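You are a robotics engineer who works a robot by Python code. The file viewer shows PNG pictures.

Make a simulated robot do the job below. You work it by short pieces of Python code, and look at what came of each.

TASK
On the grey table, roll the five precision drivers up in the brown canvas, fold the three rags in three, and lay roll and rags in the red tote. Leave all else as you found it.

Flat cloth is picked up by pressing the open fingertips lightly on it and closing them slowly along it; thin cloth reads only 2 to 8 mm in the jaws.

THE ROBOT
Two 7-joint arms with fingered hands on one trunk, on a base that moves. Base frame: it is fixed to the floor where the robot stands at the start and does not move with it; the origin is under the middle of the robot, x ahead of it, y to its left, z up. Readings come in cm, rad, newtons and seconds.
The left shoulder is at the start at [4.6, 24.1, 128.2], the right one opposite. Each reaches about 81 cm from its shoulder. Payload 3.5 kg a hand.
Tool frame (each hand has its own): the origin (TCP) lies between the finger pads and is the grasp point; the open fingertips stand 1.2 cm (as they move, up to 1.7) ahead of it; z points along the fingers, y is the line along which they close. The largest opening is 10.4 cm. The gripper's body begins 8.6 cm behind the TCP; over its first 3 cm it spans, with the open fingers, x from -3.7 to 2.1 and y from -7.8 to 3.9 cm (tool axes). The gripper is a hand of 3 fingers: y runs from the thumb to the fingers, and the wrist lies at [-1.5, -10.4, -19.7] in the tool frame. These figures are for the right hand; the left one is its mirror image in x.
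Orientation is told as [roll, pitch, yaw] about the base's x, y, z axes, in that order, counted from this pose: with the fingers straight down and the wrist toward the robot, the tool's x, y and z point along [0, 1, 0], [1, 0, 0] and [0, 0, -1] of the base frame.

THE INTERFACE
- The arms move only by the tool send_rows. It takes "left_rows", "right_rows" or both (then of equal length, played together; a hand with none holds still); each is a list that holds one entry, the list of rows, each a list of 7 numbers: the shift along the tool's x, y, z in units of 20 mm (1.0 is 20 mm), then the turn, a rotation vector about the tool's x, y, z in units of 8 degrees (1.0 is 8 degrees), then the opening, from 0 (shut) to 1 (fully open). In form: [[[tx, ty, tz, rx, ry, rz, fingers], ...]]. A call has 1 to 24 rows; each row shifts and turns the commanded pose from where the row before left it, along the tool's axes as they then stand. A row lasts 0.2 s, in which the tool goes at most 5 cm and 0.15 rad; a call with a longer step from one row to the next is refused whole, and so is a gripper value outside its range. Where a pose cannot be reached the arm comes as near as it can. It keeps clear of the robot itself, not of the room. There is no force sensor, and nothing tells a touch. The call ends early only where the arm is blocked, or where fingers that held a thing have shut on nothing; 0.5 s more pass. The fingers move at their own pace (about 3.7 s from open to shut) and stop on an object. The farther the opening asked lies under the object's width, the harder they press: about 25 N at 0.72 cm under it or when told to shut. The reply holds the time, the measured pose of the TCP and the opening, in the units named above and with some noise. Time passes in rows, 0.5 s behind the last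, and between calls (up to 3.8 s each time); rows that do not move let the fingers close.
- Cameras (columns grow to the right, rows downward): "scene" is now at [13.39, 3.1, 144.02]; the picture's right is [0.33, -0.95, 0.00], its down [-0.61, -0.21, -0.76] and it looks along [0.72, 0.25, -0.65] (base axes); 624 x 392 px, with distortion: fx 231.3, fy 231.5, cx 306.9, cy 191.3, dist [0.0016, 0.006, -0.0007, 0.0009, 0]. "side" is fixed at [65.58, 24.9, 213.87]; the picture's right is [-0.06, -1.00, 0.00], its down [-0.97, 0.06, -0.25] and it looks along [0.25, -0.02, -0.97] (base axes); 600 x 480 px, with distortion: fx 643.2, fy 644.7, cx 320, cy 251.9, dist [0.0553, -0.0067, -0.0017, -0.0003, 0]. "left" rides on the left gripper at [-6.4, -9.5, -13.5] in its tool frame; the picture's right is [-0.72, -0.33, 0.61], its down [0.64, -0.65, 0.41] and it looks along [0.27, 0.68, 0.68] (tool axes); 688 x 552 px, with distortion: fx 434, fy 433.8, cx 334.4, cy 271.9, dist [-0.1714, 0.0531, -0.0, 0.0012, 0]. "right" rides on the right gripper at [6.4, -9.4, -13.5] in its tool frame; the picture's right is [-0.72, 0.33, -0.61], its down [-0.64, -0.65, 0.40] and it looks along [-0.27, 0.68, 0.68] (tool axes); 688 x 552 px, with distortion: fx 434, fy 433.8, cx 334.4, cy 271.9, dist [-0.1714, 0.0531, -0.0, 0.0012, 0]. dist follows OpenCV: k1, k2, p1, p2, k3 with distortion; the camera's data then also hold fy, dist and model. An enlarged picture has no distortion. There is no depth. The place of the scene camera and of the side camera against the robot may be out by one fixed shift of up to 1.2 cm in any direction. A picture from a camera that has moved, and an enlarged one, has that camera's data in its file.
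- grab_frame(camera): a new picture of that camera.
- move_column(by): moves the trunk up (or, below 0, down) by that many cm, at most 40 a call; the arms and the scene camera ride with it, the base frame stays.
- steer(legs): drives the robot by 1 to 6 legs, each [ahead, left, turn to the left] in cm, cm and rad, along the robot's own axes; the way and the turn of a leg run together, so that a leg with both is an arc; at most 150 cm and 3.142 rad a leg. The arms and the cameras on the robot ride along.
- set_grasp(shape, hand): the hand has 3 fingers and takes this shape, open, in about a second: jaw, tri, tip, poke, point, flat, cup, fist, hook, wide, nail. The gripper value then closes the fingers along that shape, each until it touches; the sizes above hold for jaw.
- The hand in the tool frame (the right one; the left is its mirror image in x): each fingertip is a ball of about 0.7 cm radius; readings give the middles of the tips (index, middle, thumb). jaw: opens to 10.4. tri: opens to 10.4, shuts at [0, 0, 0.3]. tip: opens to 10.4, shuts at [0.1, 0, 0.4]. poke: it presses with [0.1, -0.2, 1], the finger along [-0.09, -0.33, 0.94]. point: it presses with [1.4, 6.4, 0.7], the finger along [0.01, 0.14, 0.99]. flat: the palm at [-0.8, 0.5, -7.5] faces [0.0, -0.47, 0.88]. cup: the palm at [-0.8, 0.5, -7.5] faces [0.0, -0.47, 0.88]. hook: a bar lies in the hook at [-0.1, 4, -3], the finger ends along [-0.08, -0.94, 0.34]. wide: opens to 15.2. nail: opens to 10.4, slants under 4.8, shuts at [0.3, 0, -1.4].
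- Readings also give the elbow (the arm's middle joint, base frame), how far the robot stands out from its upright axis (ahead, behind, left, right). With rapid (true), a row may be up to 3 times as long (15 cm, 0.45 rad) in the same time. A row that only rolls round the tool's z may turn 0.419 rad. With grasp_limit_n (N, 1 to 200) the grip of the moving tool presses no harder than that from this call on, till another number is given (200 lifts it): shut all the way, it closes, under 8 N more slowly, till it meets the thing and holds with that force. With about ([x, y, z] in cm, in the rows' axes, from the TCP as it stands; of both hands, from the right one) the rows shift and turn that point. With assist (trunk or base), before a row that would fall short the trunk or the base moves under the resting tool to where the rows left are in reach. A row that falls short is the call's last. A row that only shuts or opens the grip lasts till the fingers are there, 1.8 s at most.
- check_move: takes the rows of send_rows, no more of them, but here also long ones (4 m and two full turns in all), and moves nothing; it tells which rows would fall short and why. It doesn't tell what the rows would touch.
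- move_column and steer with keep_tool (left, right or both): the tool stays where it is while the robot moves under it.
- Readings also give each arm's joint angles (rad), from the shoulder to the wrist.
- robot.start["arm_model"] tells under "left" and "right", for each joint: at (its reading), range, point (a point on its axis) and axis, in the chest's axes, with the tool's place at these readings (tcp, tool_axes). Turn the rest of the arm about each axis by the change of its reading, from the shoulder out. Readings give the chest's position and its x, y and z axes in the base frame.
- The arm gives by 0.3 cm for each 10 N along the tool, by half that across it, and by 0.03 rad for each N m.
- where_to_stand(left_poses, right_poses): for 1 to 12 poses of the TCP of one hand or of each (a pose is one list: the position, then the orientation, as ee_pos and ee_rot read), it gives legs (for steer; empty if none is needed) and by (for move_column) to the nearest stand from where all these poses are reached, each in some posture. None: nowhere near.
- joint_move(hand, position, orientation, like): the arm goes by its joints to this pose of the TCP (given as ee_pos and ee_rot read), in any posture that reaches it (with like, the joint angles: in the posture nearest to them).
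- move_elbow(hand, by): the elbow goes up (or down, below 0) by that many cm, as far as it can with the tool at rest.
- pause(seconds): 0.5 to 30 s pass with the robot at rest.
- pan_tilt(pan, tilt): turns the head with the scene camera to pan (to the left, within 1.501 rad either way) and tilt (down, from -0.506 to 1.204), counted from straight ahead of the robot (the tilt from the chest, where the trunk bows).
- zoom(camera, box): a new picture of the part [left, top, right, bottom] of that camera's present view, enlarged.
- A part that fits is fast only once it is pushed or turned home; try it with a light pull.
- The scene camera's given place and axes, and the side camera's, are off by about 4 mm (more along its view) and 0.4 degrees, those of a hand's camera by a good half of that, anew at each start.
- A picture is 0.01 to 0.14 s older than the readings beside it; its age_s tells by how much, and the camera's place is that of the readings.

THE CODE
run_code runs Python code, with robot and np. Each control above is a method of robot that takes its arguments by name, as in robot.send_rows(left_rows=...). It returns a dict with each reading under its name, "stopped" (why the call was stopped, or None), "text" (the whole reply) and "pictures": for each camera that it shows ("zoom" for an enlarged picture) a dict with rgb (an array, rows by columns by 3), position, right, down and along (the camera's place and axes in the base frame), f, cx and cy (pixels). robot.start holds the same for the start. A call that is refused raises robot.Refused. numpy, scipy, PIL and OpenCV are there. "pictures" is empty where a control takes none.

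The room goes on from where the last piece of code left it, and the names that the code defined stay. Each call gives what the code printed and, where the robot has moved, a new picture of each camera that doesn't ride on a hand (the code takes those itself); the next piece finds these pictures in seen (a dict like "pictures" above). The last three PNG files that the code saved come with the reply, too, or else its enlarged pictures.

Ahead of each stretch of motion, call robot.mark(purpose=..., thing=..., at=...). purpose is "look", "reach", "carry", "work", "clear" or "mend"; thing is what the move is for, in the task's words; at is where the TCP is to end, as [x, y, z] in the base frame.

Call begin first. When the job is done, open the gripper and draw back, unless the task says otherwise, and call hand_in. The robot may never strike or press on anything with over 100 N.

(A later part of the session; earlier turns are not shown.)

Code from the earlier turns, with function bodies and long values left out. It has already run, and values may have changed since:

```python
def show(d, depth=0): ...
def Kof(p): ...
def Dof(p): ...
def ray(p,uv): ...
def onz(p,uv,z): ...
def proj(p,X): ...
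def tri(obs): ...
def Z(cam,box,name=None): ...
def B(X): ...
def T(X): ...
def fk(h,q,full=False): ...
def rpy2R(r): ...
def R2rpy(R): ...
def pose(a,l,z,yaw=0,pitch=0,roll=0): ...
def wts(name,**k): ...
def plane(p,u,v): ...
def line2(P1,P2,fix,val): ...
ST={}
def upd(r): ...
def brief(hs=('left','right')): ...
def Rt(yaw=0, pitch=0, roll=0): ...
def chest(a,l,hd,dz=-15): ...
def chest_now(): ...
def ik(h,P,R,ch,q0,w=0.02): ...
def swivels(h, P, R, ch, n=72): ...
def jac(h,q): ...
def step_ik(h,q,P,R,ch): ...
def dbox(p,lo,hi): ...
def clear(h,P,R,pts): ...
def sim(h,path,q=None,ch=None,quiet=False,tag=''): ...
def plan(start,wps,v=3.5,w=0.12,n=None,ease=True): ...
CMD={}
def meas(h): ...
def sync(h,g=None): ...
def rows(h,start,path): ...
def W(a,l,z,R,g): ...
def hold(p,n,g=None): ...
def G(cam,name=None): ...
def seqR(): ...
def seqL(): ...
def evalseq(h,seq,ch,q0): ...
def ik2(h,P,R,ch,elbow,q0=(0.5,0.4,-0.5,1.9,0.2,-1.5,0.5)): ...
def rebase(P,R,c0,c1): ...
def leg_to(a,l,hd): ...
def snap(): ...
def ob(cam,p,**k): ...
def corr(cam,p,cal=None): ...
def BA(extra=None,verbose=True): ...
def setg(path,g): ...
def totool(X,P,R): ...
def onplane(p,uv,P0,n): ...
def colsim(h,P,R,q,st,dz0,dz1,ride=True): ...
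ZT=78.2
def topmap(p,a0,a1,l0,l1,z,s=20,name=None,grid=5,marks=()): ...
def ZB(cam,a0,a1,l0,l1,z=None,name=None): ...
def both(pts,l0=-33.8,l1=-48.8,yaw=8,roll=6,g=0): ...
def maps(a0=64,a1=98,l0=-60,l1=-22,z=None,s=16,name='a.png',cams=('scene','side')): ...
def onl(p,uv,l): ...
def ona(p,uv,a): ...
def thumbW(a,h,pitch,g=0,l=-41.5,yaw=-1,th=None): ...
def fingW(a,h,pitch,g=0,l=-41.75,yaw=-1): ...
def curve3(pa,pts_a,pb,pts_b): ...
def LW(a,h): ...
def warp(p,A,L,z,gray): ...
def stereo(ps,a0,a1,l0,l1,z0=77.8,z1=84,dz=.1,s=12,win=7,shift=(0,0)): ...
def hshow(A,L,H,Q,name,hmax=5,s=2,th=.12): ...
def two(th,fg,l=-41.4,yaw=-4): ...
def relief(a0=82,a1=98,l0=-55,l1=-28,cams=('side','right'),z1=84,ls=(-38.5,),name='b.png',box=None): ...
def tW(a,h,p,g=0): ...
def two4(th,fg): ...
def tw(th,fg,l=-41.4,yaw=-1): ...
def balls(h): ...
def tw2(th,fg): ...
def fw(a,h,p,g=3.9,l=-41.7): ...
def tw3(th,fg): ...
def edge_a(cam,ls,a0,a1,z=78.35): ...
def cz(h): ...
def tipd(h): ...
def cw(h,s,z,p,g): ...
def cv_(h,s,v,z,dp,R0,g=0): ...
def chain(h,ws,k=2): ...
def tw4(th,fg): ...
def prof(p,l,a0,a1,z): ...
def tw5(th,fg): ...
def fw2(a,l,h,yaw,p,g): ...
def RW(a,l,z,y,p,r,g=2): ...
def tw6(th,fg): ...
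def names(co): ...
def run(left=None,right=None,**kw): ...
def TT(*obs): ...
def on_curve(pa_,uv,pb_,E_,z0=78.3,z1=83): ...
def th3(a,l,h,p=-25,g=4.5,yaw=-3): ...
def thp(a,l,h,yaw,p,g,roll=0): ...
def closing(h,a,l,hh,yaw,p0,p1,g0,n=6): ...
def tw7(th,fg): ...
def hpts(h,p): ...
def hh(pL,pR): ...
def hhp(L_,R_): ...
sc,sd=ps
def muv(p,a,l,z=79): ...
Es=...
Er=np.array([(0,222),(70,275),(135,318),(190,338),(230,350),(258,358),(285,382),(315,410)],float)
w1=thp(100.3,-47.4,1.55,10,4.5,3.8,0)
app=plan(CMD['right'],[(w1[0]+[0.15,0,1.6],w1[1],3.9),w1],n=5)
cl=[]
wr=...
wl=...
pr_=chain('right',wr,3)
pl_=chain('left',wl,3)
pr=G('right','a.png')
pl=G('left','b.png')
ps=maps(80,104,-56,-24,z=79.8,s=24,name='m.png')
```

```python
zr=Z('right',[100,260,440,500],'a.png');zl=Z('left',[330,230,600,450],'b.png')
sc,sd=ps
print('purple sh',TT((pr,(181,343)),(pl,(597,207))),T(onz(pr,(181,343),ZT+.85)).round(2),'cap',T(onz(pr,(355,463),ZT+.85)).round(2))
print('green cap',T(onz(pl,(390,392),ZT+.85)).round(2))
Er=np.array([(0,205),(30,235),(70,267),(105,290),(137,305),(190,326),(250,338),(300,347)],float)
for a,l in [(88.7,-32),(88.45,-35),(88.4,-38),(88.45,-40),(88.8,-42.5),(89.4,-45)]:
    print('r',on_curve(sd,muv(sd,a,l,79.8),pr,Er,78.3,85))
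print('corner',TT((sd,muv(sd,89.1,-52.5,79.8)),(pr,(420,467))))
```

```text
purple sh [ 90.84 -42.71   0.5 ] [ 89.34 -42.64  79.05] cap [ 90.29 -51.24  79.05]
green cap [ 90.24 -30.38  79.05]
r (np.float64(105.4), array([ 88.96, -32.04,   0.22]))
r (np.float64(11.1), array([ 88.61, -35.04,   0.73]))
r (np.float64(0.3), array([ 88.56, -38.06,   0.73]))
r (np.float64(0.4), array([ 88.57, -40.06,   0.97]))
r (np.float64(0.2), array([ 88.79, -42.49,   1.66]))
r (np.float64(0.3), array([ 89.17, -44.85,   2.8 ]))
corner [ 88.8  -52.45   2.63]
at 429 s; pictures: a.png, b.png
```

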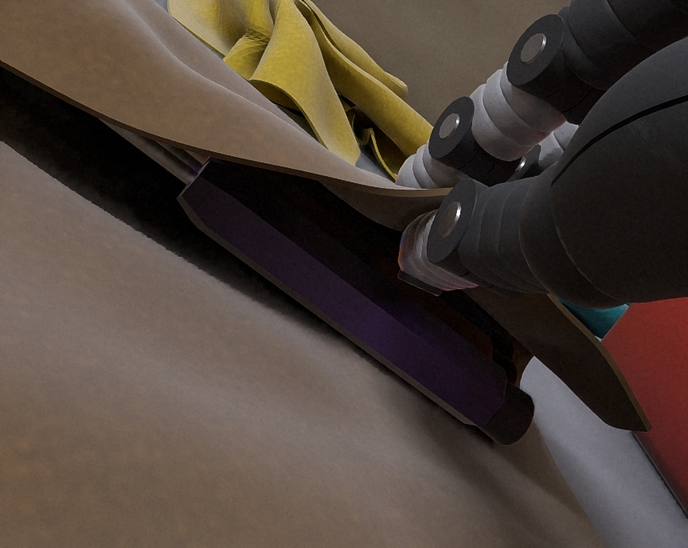

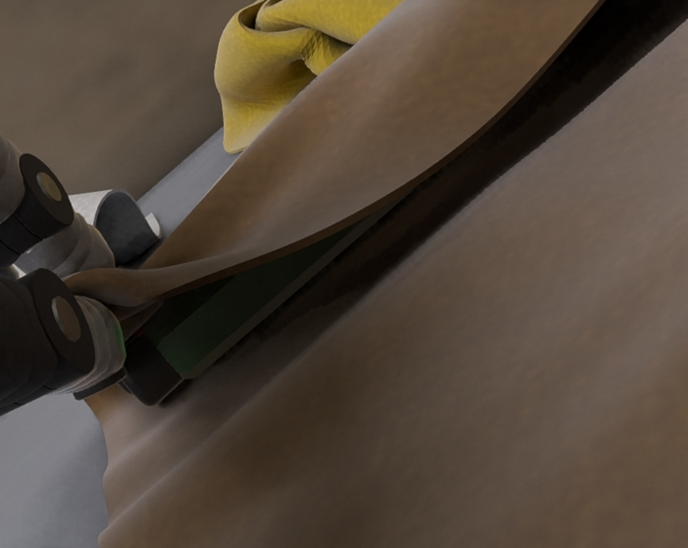

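```python
Rr=Rt(3,-48,0);Rl=Rt(-16,-48,0)
wr=[W(91.6,-47.3,81.6,Rr,0),W(92.0,-47.3,81.65,Rr,0),W(92.0,-47.3,81.75,Rr,.55),W(91.9,-47.3,81.95,Rr,1.1),W(91.6,-47.3,82.1,Rr,1.6),W(90.6,-47.3,82.1,Rr,2.0),W(89.2,-47.3,82.1,Rr,2.2),W(87.6,-47.3,82.3,Rr,2.4),W(86,-47.3,82.8,Rt(3,-43,0),2.7)]
wl=[W(90.8,-30,81.45,Rl,0),W(91.3,-30,81.5,Rl,0),W(91.3,-30,81.65,Rl,.55),W(91.2,-30,81.85,Rl,1.1),W(90.9,-29.9,82.0,Rl,1.6),W(90,-29.7,82.0,Rl,2.0),W(88.8,-29.5,82.0,Rl,2.2),W(87.3,-29.5,82.3,Rl,2.4),W(85.7,-29.8,82.8,Rt(-15,-43,0),2.7)]
sim('right',wr);sim('left',wl);print(hhp(wl,wr))
robot.mark(purpose='clear',thing='far flap of the brown canvas',at=B(wr[-1][0]).tolist())
run(left=wl,right=wr);brief()
pr=G('right','a.png');pl=G('left','b.png');ps=maps(70,102,-56,-24,z=79.5,s=22,name='m.png')
```

```text
right 9 rows err 0.01 lim 0.48(j4) {'wall': 5.8, 'back': 46.0, 'table': 3.2, 'tote': 5.7} q [ 0.5   0.74 -1.3   2.03 -0.92 -1.    1.64] el [ 51. -73.  97.]
 left 9 rows err 0.02 lim 0.50(j4) {'wall': 50.8, 'back': 45.8, 'table': 3.1, 'tote': 26.2} q [-0.15  0.17 -0.67  2.02 -1.17 -0.66  1.14] el [48. -2. 90.]
(5.6, 8, 8)
left at [ 85.64 -29.79  82.79] err [-0.06  0.01 -0.01] rot [-0.2  0.1 -0.1] w 2.66
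right at [ 86.01 -47.34  82.75] err [ 0.01 -0.04 -0.05] rot [-0.1  0.1 -0. ] w 2.7
left T [ 85.64 -29.79  82.79] rpy [ -0.2 -43.  -15. ] w 2.66 elbow [49. -1. 90.] q [-0.12, 0.206, -0.71, 2.018, -1.162, -0.705, 1.169] tips [[-0.66, 2.03, 0.4], [1.12, 2.01, 0.38], [-0.02, -2.09, 0.32]]
right T [ 86.01 -47.34  82.75] rpy [ -0.1 -42.9   3.1] w 2.7 elbow [ 51. -73.  97.] q [0.504, 0.742, -1.304, 2.026, -0.916, -1.002, 1.648] tips [[0.58, 2.01, 0.33], [-1.11, 2.06, 0.35], [-0.01, -2.11, 0.29]]
t 431.2 base [ 42.54 -28.31] -10.0 chest [ 47.01 -29.25 119.41] bow 7.9 out [50.0, 24.0, 35.0, 49.0] stopped None
at 431 s; pictures: scene, side, a.png, b.png, m.png
```

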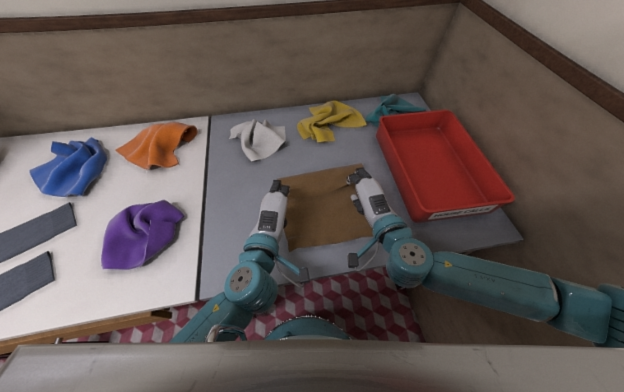

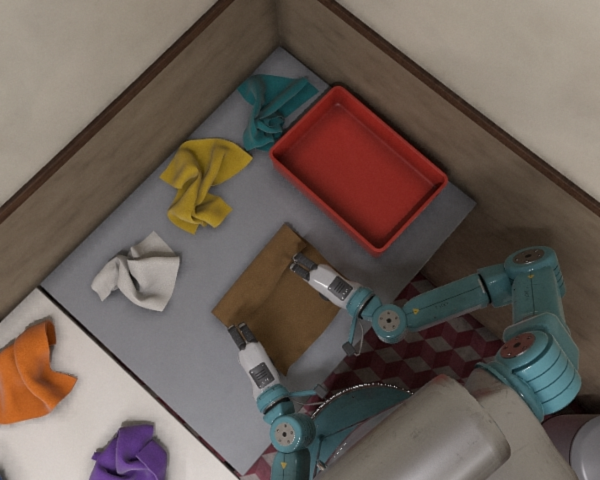

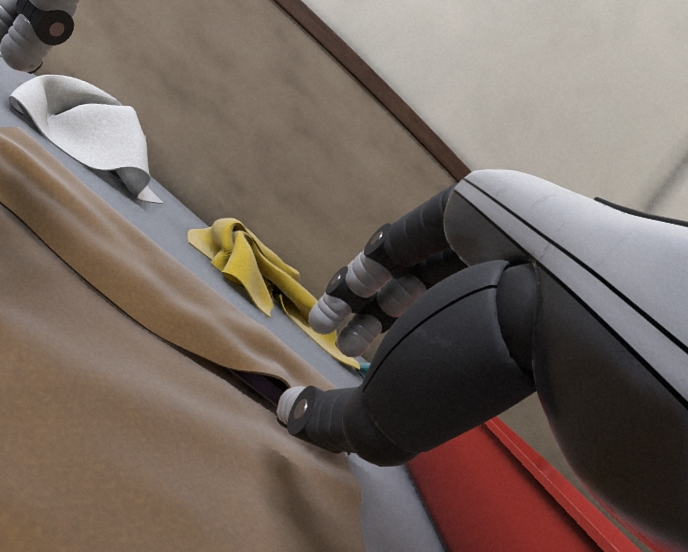

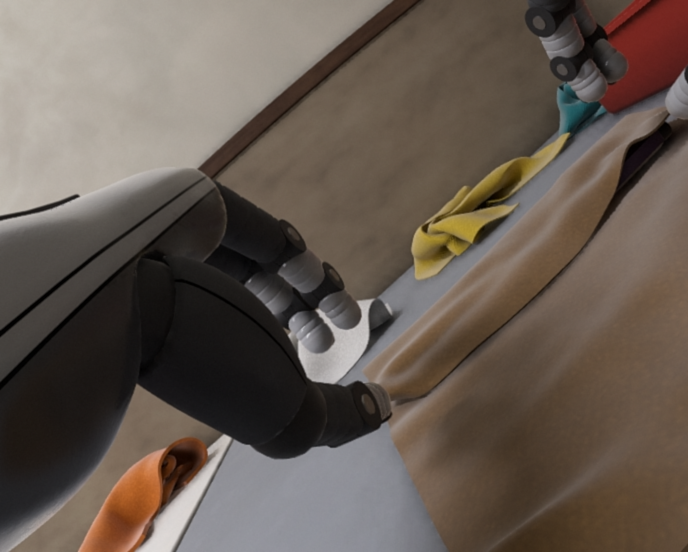

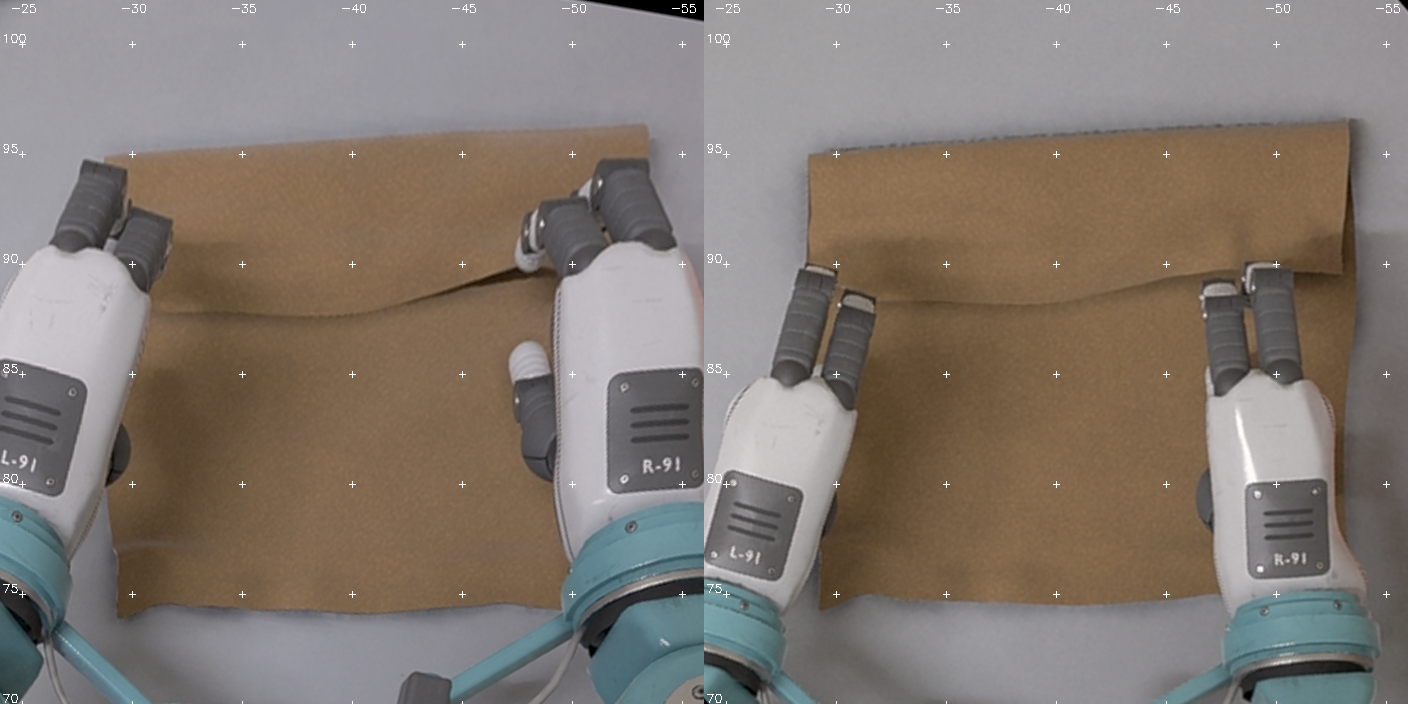

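```python
sc,sd=ps
El=np.array([(392,403),(425,395),(470,353),(520,310),(560,270),(590,235),(612,195),(622,160),(632,143),(668,120)],float)
Er=np.array([(0,205),(40,238),(80,275),(120,310),(170,343),(220,368),(262,373),(288,383)],float)
for a,l in [(88.3,-32.5),(88.3,-35),(88.2,-38),(88.25,-40),(88.6,-42.5),(89.2,-45),(89.55,-47)]:
    print(on_curve(sd,muv(sd,a,l,79.5),pr,Er,78.3,85),on_curve(sd,muv(sd,a,l,79.5),pl,El,78.3,85))
zr=Z('right',[0,100,330,460],'a.png');zl=Z('left',[340,90,688,440],'b.png')
```

```text
(np.float64(12.2), array([ 88.52, -32.54,   0.1 ])) (np.float64(0.5), array([ 88.52, -32.54,   0.1 ]))
(np.float64(3.4), array([ 88.52, -35.06,   0.1 ])) (np.float64(1.1), array([ 88.52, -35.06,   0.1 ]))
(np.float64(4.5), array([ 88.42, -38.09,   0.1 ])) (np.float64(1.7), array([ 88.42, -38.09,   0.1 ]))
(np.float64(5.6), array([ 88.47, -40.11,   0.1 ])) (np.float64(1.3), array([ 88.47, -40.11,   0.1 ]))
(np.float64(3.0), array([ 88.82, -42.63,   0.1 ])) (np.float64(0.0), array([ 88.82, -42.63,   0.1 ]))
(np.float64(0.1), array([ 89.4 , -45.13,   0.25])) (np.float64(0.2), array([ 89.35, -45.1 ,   0.52]))
(np.float64(0.2), array([ 89.54, -46.99,   1.36])) (np.float64(0.2), array([ 89.53, -46.99,   1.39]))
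at 431 s; pictures: a.png, b.png
```

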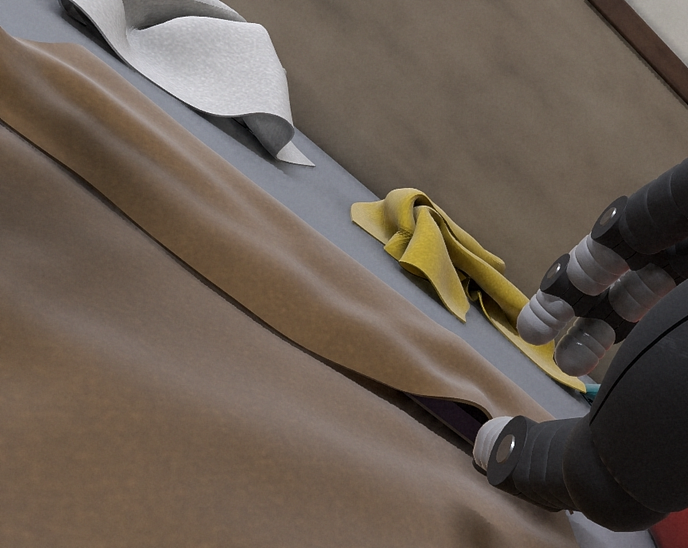

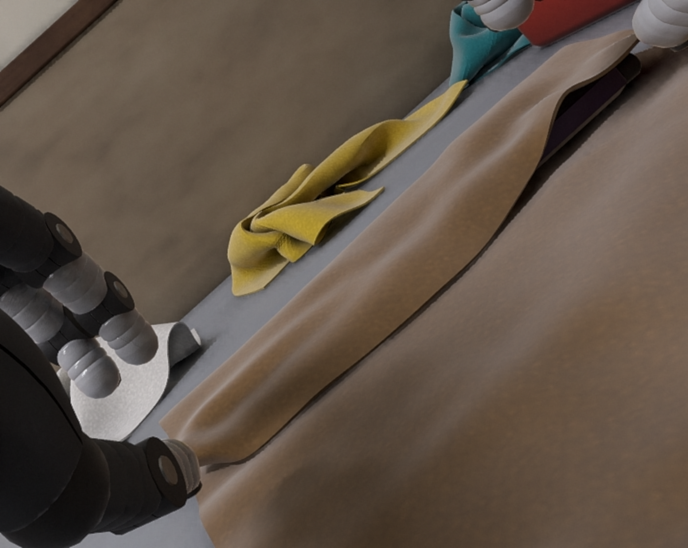

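```python
hr=W(76.8,-48.3,82.0,Rt(5,-4,3),3.3);hl=W(76.8,-33,82.0,Rt(-5,-4,-3),3.3)
pr_=plan(CMD['right'],[W(81.5,-47.8,83.5,Rt(4,-24,2),3.1),hr],n=7);pl_=plan(CMD['left'],[W(81.5,-31.3,83.5,Rt(-10,-24,-2),3.1),hl],n=7)
sim('right',pr_);sim('left',pl_);print(hhp(pl_,pr_),hh(hl,hr))
q=sim('right',pr_+plan(hr,[W(78,-48.3,79,Rt(5,0,3),0),W(84,-48.3,87,Rt(5,0,3),0),W(92,-48.3,87,Rt(5,5,3),0),W(98,-48.3,81.5,Rt(5,10,3),0)]))
```

```text
right 7 rows err 0.01 lim 0.15(j4) {'wall': 1.8, 'back': 51.9, 'table': 7.0, 'tote': 8.4} q [ 0.73  0.9  -1.31  2.36  0.15 -1.25  1.22] el [ 53. -77. 102.]
 left 7 rows err 0.02 lim 0.26(j2) {'wall': 44.8, 'back': 51.4, 'table': 7.0, 'tote': 23.8} q [-0.1  -0.14 -0.76  2.17 -0.69 -1.46  0.61] el [ 47. -11.  90.]
(1.3, 8, 8) (1.3, 8, 8)
 right 17 rows err 0.01 lim 0.15(j4) {'wall': 1.8, 'back': 28.1, 'table': 7.0, 'tote': 8.4} q [ 1.15  0.39 -1.22  1.31  0.81 -1.13  0.65] el [ 68. -66. 105.]
at 431 s; pictures: none, as the robot has not moved
```

```python
seqR=[hr,W(78,-48.3,79,Rt(5,0,3),0),W(84,-48.3,87,Rt(5,0,3),0),W(92,-48.3,87,Rt(5,0,3),0),W(99,-48.3,81.5,Rt(5,0,3),0),W(93,-47,80,Rt(5,0,3),0),W(93,-47,87,Rt(5,0,3),0),W(102,-47,80,Rt(5,-10,3),0)]
seqL=[hl,W(78,-33,79,Rt(-5,0,-3),0),W(84,-33,87,Rt(-5,0,-3),0),W(92,-33,87,Rt(-5,0,-3),0),W(99,-33,81.5,Rt(-5,0,-3),0),W(93,-33,80,Rt(-5,0,-3),0),W(93,-33,87,Rt(-5,0,-3),0),W(102,-33,80,Rt(-5,-10,-3),0)]
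print(chest_now()[0],chest(42.54,-28.31,-10,-9)[0])
for st in [(42.5,-28.3,-10),(40,-25,-10),(40,-24,-15),(38,-25,-8),(41,-23,-15),(41,-22,-20)]:
    ch=chest(*st,-9)
    r=evalseq('right',seqR,ch,ST['right_joint angles']);l=evalseq('left',seqL,ch,ST['left_joint angles'])
    print(st,r[0],r[1],r[2][0].round(),l[0],l[1]['table'])
```

```text
[ 47.01 -29.25 119.41] [ 47.81 -29.24 119.38]
(42.5, -28.3, -10) [0.0, 0.0, 0.0, 0.0, 0.0, 0.0, 0.0] {'wall': 2.5, 'back': 29.4, 'table': 11.5, 'tote': 9.1} [ 54. -77. 103.] [0.0, 0.0, 0.0, 0.0, 0.0, 0.0, 0.0] 8.5
(40, -25, -10) [0.0, 0.0, 0.0, 0.0, 0.0, 0.0, 0.0] {'wall': 4.3, 'back': 29.4, 'table': 11.5, 'tote': 9.1} [ 51. -76. 105.] [0.0, 0.0, 0.0, 0.0, 0.0, 0.0, 0.0] 10.4
(40, -24, -15) [0.0, 0.0, 0.0, 0.0, 0.0, 0.0, 0.0] {'wall': 5.6, 'back': 29.4, 'table': 11.5, 'tote': 9.1} [ 49. -74. 104.] [0.0, 0.0, 0.0, 0.0, 0.0, 0.0, 0.0] 9.6
(38, -25, -8) [0.0, 0.0, 0.0, 0.0, 0.0, 0.0, 0.0] {'wall': 4.6, 'back': 29.4, 'table': 11.5, 'tote': 9.1} [ 51. -75. 105.] [0.0, 0.0, 0.0, 0.0, 0.0, 0.0, 0.0] 11.5
(41, -23, -15) [0.0, 0.0, 0.0, 0.0, 0.0, 0.0, 0.0] {'wall': 5.8, 'back': 29.4, 'table': 11.5, 'tote': 9.1} [ 49. -74. 105.] [0.0, 0.0, 0.0, 0.0, 0.0, 0.0, 0.0] 9.5
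(41, -22, -20) [0.0, 0.0, 0.0, 0.0, 0.0, 0.0, 0.0] {'wall': 7.2, 'back': 29.4, 'table': 11.5, 'tote': 9.1} [ 47. -73. 105.] [0.0, 0.0, 0.0, 0.0, 0.0, 0.0, 0.0] 8.8
at 431 s; pictures: none, as the robot has not moved
```

```python
robot.mark(purpose='reach',thing='near edge of the brown canvas',at=B(hr[0]).tolist())
r=robot.steer(legs=[leg_to(40,-23,-17)]);upd(r);sync('left',2.7);sync('right',2.7);brief()
pr_=plan(CMD['right'],[W(79,-47.8,83.0,Rt(1,-22,2),3.1),hr],n=6);pl_=plan(CMD['left'],[W(79.5,-31.5,83.0,Rt(-13,-22,-2),3.1),hl],n=6)
q,e,o,pts=sim('right',pr_);sim('left',pl_);print(hhp(pl_,pr_))
if o['wall']>4 and hhp(pl_,pr_)[0]>.5:
    run(left=pl_,right=pr_);brief()
pr=G('right','a.png');pl=G('left','b.png');ps=maps(70,102,-56,-24,z=78.5,s=22,name='m.png')
```

```text
left T [ 82.75 -29.87  82.76] rpy [ -0.2 -43.  -22.1] w 2.7 elbow [49.  4. 90.] q [-0.12, 0.208, -0.709, 2.016, -1.164, -0.703, 1.171] tips [[-0.66, 2.03, 0.4], [1.12, 2.01, 0.38], [-0.02, -2.09, 0.32]]
right T [ 80.9  -47.31  82.79] rpy [ -0.1 -43.   -4. ] w 2.7 elbow [ 43. -68.  97.] q [0.503, 0.742, -1.304, 2.028, -0.918, -1.002, 1.646] tips [[0.58, 2.01, 0.33], [-1.11, 2.06, 0.35], [-0.01, -2.11, 0.29]]
t 432.8 base [ 39.89 -23.36] -16.8 chest [ 44.45 -24.59 119.41] bow 7.9 out [50.0, 24.0, 35.0, 49.0] stopped None
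 right 7 rows err 0.01 lim 0.31(j4) {'wall': 5.5, 'back': 53.1, 'table': 7.1, 'tote': 11.7} q [ 0.93  0.88 -1.38  2.18  0.35 -1.04  1.08] el [ 48. -73. 105.]
 left 7 rows err 0.01 lim 0.16(j2) {'wall': 44.8, 'back': 53.1, 'table': 7.2, 'tote': 23.8} q [-0.04 -0.24 -0.69  2.06 -0.75 -1.46  0.66] el [ 48. -10.  90.]
(1.3, 8, 8)
left at [ 76.81 -32.99  82.01] err [0.01 0.01 0.01] rot [-0.1 -0.2 -0. ] w 3.29
right at [ 76.78 -48.25  81.94] err [-0.02  0.05 -0.06] rot [-0.1  0.3 -0.2] w 3.29
left T [ 76.81 -32.99  82.01] rpy [-3.1 -4.2 -5. ] w 3.29 elbow [55. -6. 89.] q [0.155, -0.042, -0.852, 2.058, -0.602, -1.642, 0.89] tips [[-0.59, 2.27, 0.4], [1.09, 2.29, 0.4], [0.01, -2.34, 0.2]]
right T [ 76.78 -48.25  81.94] rpy [ 2.9 -3.7  4.8] w 3.29 elbow [ 48. -73. 104.] q [0.929, 0.878, -1.379, 2.175, 0.347, -1.051, 1.08] tips [[0.62, 2.26, 0.47], [-1.14, 2.28, 0.4], [0.02, -2.33, 0.29]]
t 434.6 base [ 39.89 -23.35] -16.8 chest [ 44.43 -24.59 119.45] bow 7.9 out [49.0, 24.0, 30.0, 52.0] stopped None
at 435 s; pictures: scene, side, a.png, b.png, m.png
```

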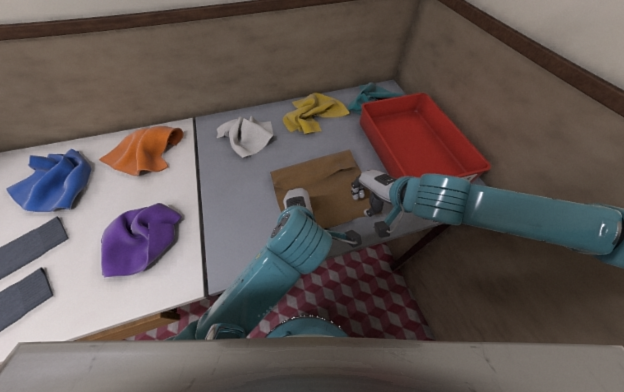

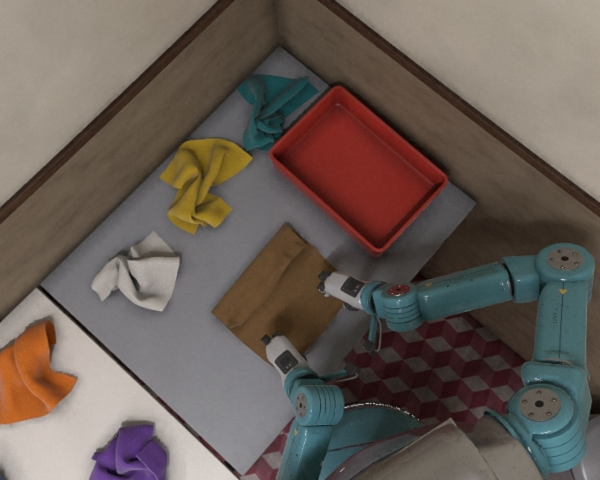

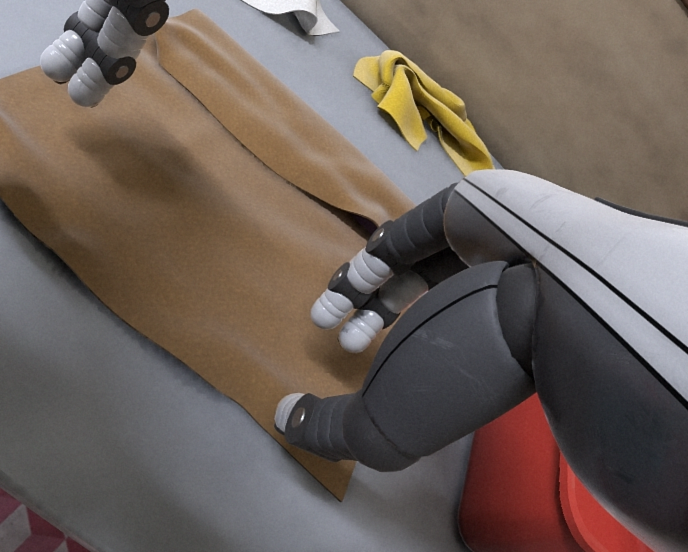

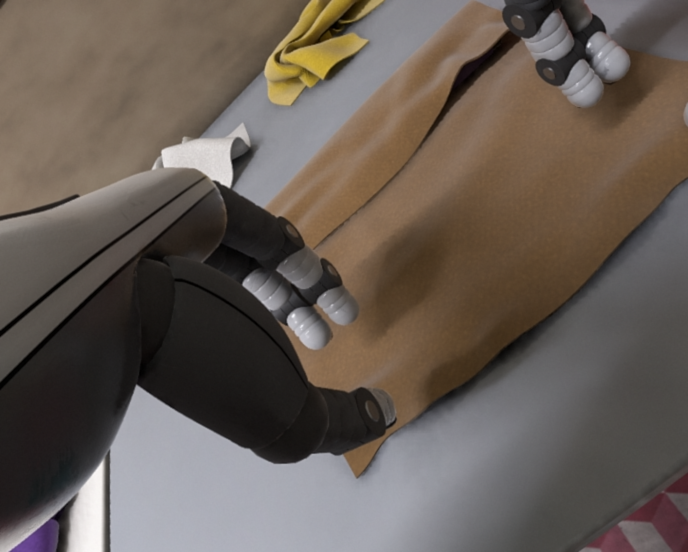

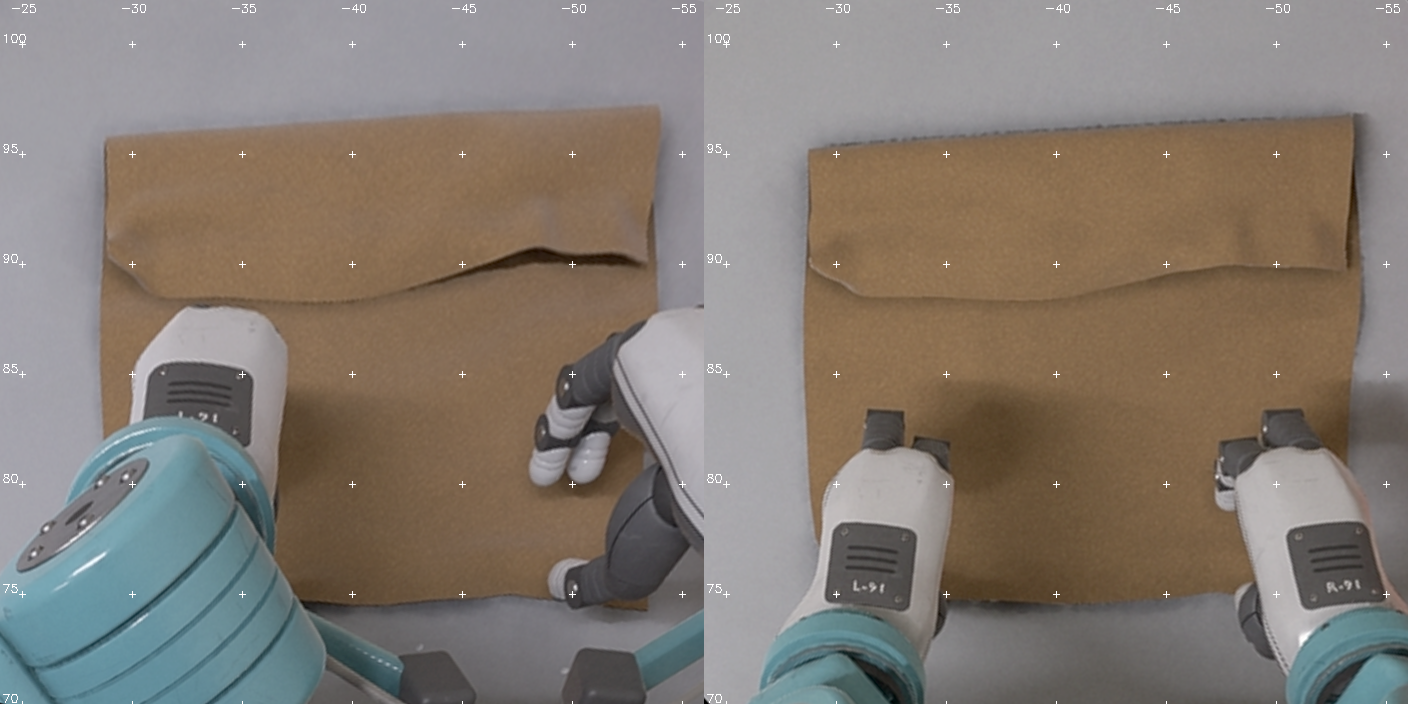

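```python
for uv in [(343,501),(290,450),(238,402),(190,368)]: print('r',T(onz(pr,uv,ZT+.35)).round(2))
for uv in [(358,477),(387,437),(430,405),(470,380),(500,352)]: print('l',T(onz(pl,uv,ZT+.5)).round(2))
def pleat(a,l,yaw,roll=0,g0=3.3,hb=.45,shift=.9,n=10,side=-1,pit=-2):
    """(a,l): place of the edge-side tip (side -1: thumb, +1: fingers). returns pose before closing, list of closing poses"""
    R=Rt(yaw,pit,roll);u=np.array([np.cos(np.radians(yaw)),np.sin(np.radians(yaw)),0])
    P=np.array([a,l,ZT+hb+.35])-side*u*(g0/2+.68)
    return (P,R,g0),[(P-side*u*shift*(i+1)/n,R,g0*(1-(i+1)/n)) for i in range(n)]
```

```text
r [ 74.08 -53.67  78.55]
r [ 74.51 -50.27  78.55]
r [ 74.77 -47.18  78.55]
r [ 74.58 -44.71  78.55]
l [ 73.92 -29.61  78.7 ]
l [ 74.59 -31.66  78.7 ]
l [ 74.51 -34.01  78.7 ]
l [ 74.24 -35.98  78.7 ]
l [ 74.34 -37.64  78.7 ]
at 435 s; pictures: none, as the robot has not moved
```

```python
brief()
r0,rc=pleat(75.45,-48.4,5,3);l0,lc=pleat(75.4,-32.9,-5,-3)
pr_=plan(CMD['right'],[(r0[0]+[0,0,1.0],r0[1],r0[2]),r0],n=4)+[r0]+rc+[rc[-1]]
pl_=plan(CMD['left'],[(l0[0]+[0,0,1.0],l0[1],l0[2]),l0],n=4)+[l0]+lc+[lc[-1]]
sim('right',pr_);sim('left',pl_);print(hhp(pl_,pr_))
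robot.mark(purpose='reach',thing='near edge of the brown canvas',at=B(rc[-1][0]).tolist())
run(left=pl_,right=pr_,grasp_limit_n=8);print(balls('left'),balls('right'),tipd('left'),tipd('right'))
robot.mark(purpose='work',thing='long tail of the brown canvas',at=B([98,-48.3,81.5]).tolist())
ur=plan(CMD['right'],[(CMD['right'][0]+[.5,0,2.5],CMD['right'][1],0)],n=3);ul=plan(CMD['left'],[(CMD['left'][0]+[.5,0,2.5],CMD['left'][1],0)],n=3)
run(left=ul,right=ur);print(tipd('left'),tipd('right'))
pr=G('right','a.png');pl=G('left','b.png');ps=maps(70,102,-56,-24,z=78.5,s=22,name='m.png')
```

```text
left T [ 76.81 -32.99  82.01] rpy [-3.1 -4.2 -5. ] w 3.29 elbow [55. -6. 89.] q [0.155, -0.042, -0.852, 2.058, -0.602, -1.642, 0.89] tips [[-0.59, 2.27, 0.4], [1.09, 2.29, 0.4], [0.01, -2.34, 0.2]]
right T [ 76.78 -48.25  81.94] rpy [ 2.9 -3.7  4.8] w 3.29 elbow [ 48. -73. 104.] q [0.929, 0.878, -1.379, 2.175, 0.347, -1.051, 1.08] tips [[0.62, 2.26, 0.47], [-1.14, 2.28, 0.4], [0.02, -2.33, 0.29]]
t 434.6 base [ 39.89 -23.35] -16.8 chest [ 44.43 -24.59 119.45] bow 7.9 out [49.0, 24.0, 30.0, 52.0] stopped None
 right 16 rows err 0.02 lim 0.37(j4) {'wall': 5.8, 'back': 50.7, 'table': 11.7, 'tote': 9.1} q [ 0.93  0.8  -1.4   2.03  0.37 -0.99  1.04] el [ 49. -72. 103.]
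 left 16 rows err 0.02 lim 0.36(j2) {'wall': 44.6, 'back': 50.8, 'table': 10.2, 'tote': 22.0} q [ 0.18 -0.03 -0.79  1.95 -0.53 -1.56  0.91] el [56. -6. 89.]
(0.9, 8, 8)
left at [ 78.59 -33.18  79.17] err [-0.02 -0.    0.17] rot [ 0.1 -0.2 -0.1] w 0.48
right at [ 78.64 -48.08  79.11] err [-0.03  0.04  0.11] rot [ 0.1  0.  -0.2] w 1.15
[[79.5, -33.85, 0.76], [79.48, -32.2, 0.64], [77.93, -33.26, 0.75]] [[79.37, -47.42, 0.75], [79.79, -49.08, 0.65], [77.87, -48.2, 0.76]] [1.67 1.88] [1.69 2.12]
left at [ 79.12 -33.14  81.54] err [0.   0.04 0.04] rot [ 0.1 -0.1 -0. ] w 0.52
right at [ 79.14 -48.11  81.53] err [-0.03  0.01  0.03] rot [ 0.1  0.  -0.2] w 1.15
[1.68 1.88] [1.69 2.12]
at 441 s; pictures: scene, side, a.png, b.png, m.png
```

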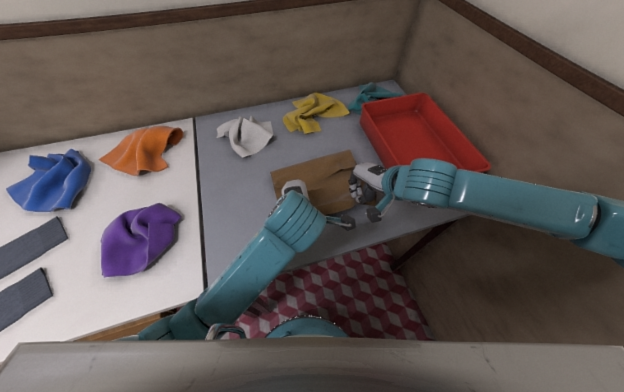

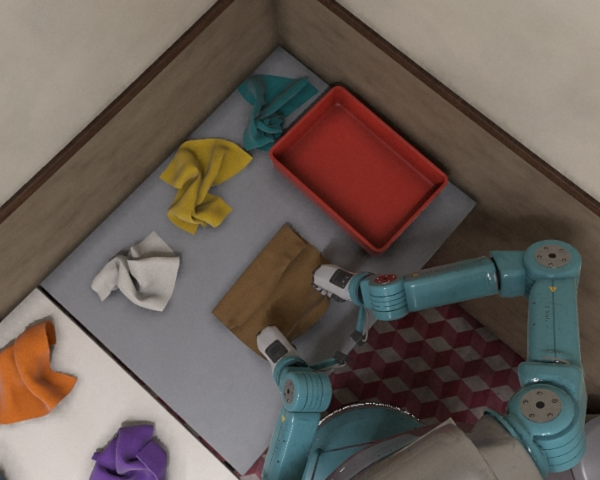

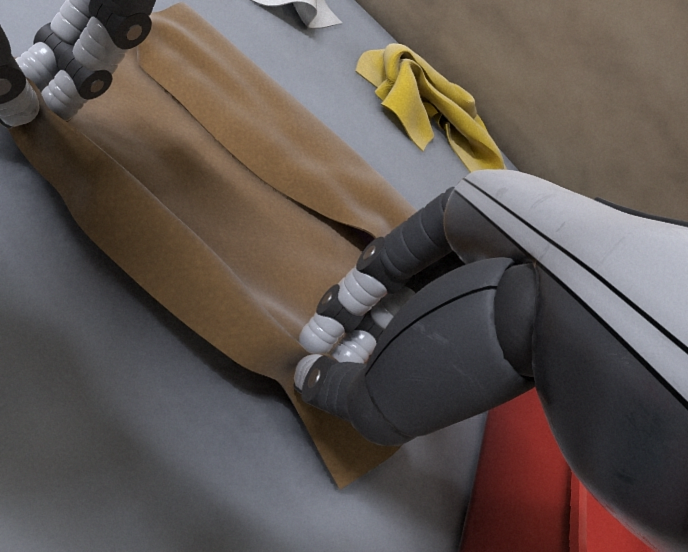

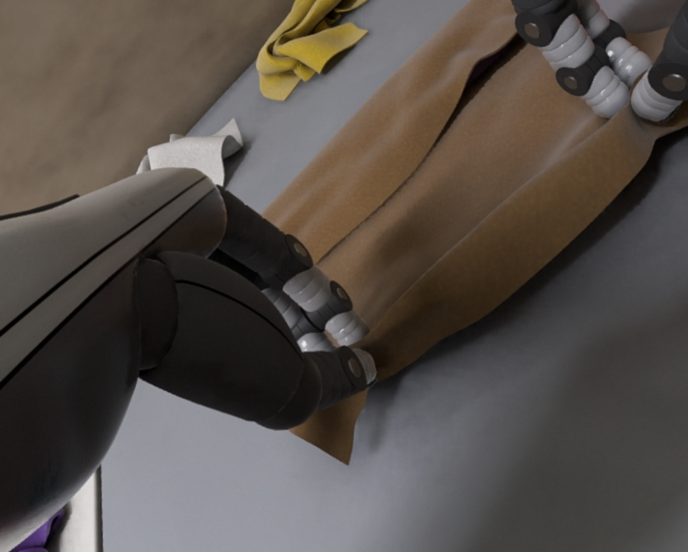

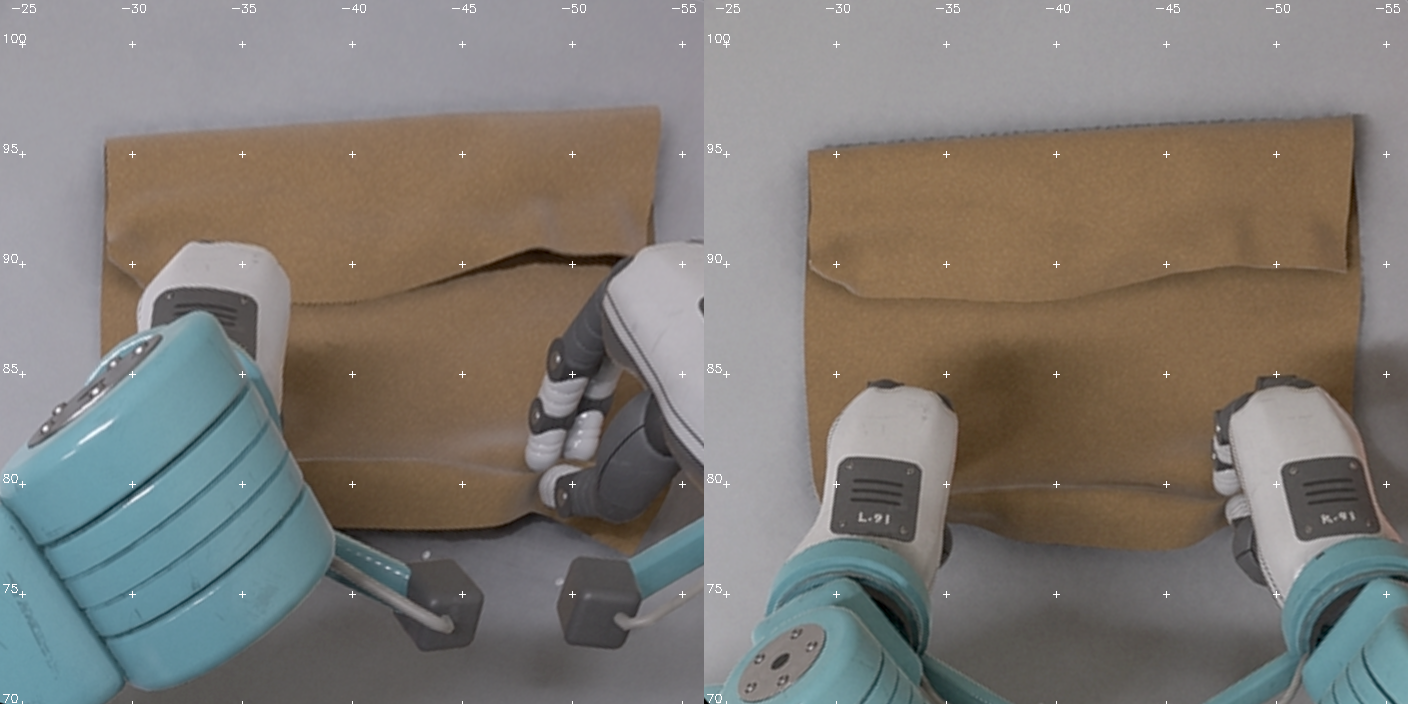

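```python
arc=[(82,6.8),(86,9.6),(90.5,10.3),(94.5,8.7),(97.2,5.8)]
wr=[W(a,-48.15,ZT+h,Rt(5,-2,3),0) for a,h in arc];wl=[W(a-.3,-33.1,ZT+h,Rt(-5,-2,-3),0) for a,h in arc]
pr_=plan(CMD['right'],wr,n=14);pl_=plan(CMD['left'],wl,n=14)
sim('right',pr_);sim('left',pl_);print(hhp(pl_,pr_))
run(left=pl_,right=pr_);print(tipd('left'),tipd('right'))
pr=G('right','a.png');pl=G('left','b.png');ps=maps(80,108,-56,-24,z=79.5,s=22,name='m.png')
```

```text
right 14 rows err 0.02 lim 0.44(j4) {'wall': 6.5, 'back': 32.2, 'table': 14.9, 'tote': 11.2} q [ 1.23  0.39 -1.33  1.29  0.8  -0.89  0.62] el [ 62. -64. 106.]
 left 14 rows err 0.01 lim 0.23(j6) {'wall': 44.6, 'back': 32.5, 'table': 7.8, 'tote': 22.9} q [ 0.64 -0.05 -0.5   1.55 -0.21 -1.47  0.72] el [ 68. -10.  94.]
(0.9, 8, 8)
left at [ 96.94 -33.14  84.04] err [ 0.04 -0.04  0.04] rot [ 0.2 -0.  -0. ] w 0.52
right at [ 97.27 -48.11  83.99] err [ 0.07  0.04 -0.01] rot [ 0.1  0.1 -0.2] w 1.15
[1.68 1.88] [1.69 2.12]
at 445 s; pictures: scene, side, a.png, b.png, m.png
```

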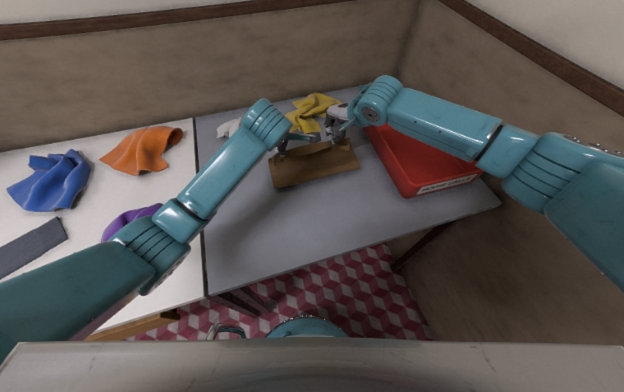

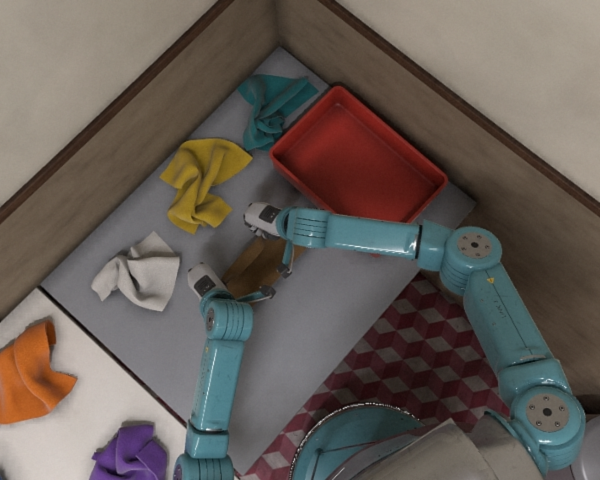

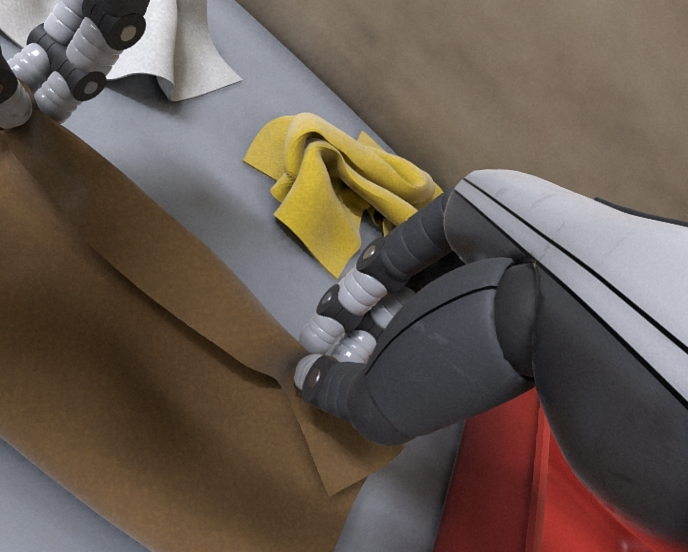

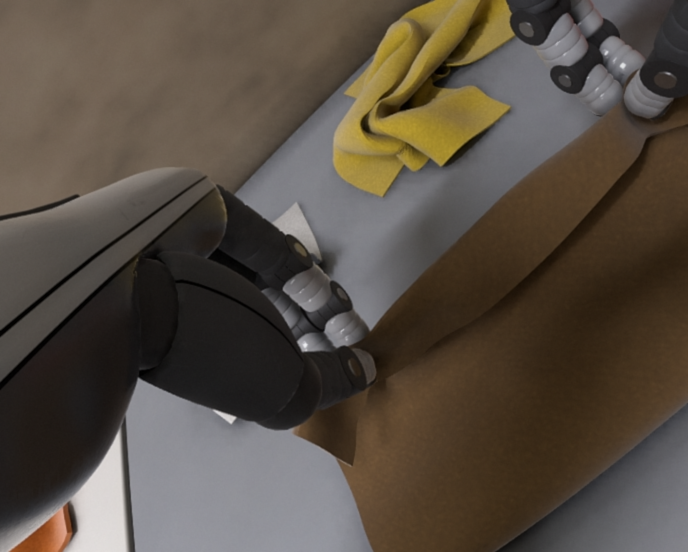

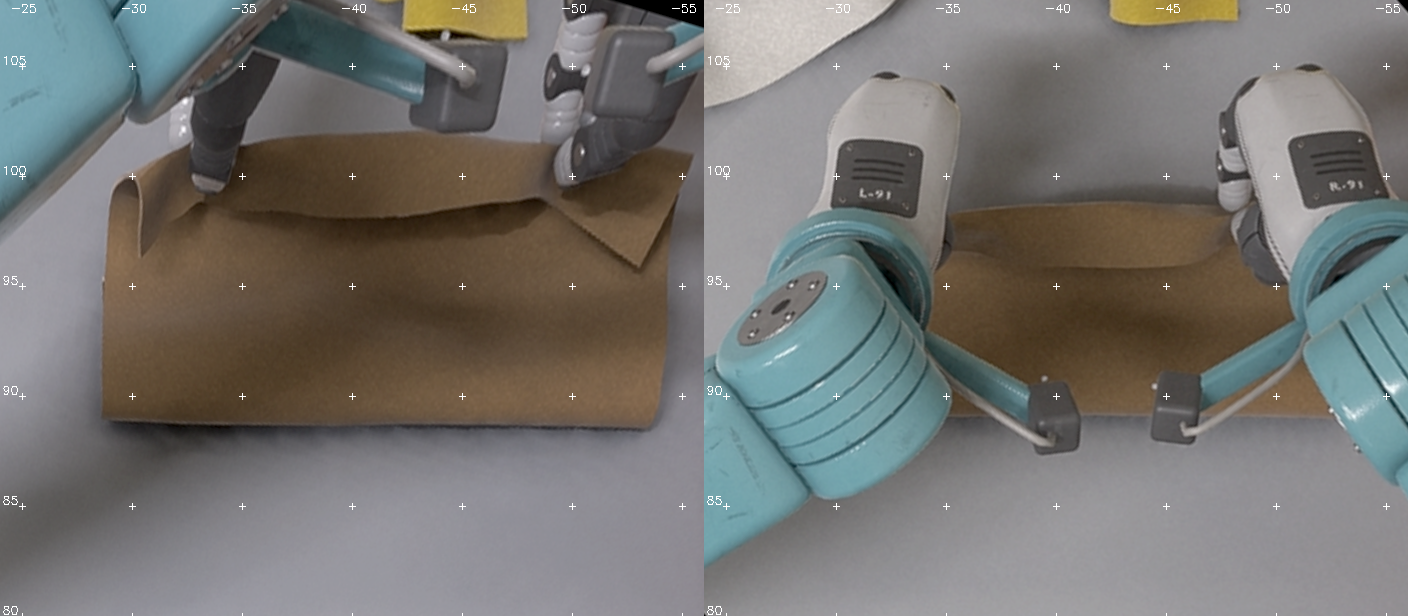

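```python
arc=[(98.7,4.2),(99.6,2.6)]
wr=[W(a,-48.15,ZT+h,Rt(5,2,3),0) for a,h in arc];wl=[W(a-.2,-33.1,ZT+h,Rt(-5,2,-3),0) for a,h in arc]
pr_=plan(CMD['right'],wr,n=5);pl_=plan(CMD['left'],wl,n=5)
sim('right',pr_);sim('left',pl_);print(hhp(pl_,pr_))
run(left=pl_,right=pr_);print(tipd('left'),tipd('right'))
pr=G('right','a.png');pl=G('left','b.png');ps=maps(80,108,-56,-24,z=79.5,s=22,name='m.png')
```

```text
right 5 rows err 0.01 lim 0.63(j2) {'wall': 15.3, 'back': 28.7, 'table': 14.0, 'tote': 10.2} q [ 1.25  0.22 -1.34  0.95  0.94 -0.82  0.43] el [ 64. -60. 106.]
 left 5 rows err 0.02 lim 0.47(j2) {'wall': 44.6, 'back': 28.9, 'table': 11.6, 'tote': 21.9} q [ 0.79  0.07 -0.68  1.33  0.02 -1.37  0.88] el [73. -8. 97.]
(0.8, 8, 8)
left at [ 99.43 -33.15  80.91] err [ 0.03 -0.05  0.11] rot [ 0.1 -0.1 -0. ] w 0.52
right at [ 99.62 -48.16  80.77] err [ 0.02 -0.01 -0.03] rot [-0.1 -0.1 -0.2] w 1.15
[1.68 1.88] [1.69 2.12]
at 446 s; pictures: scene, side, a.png, b.png, m.png
```

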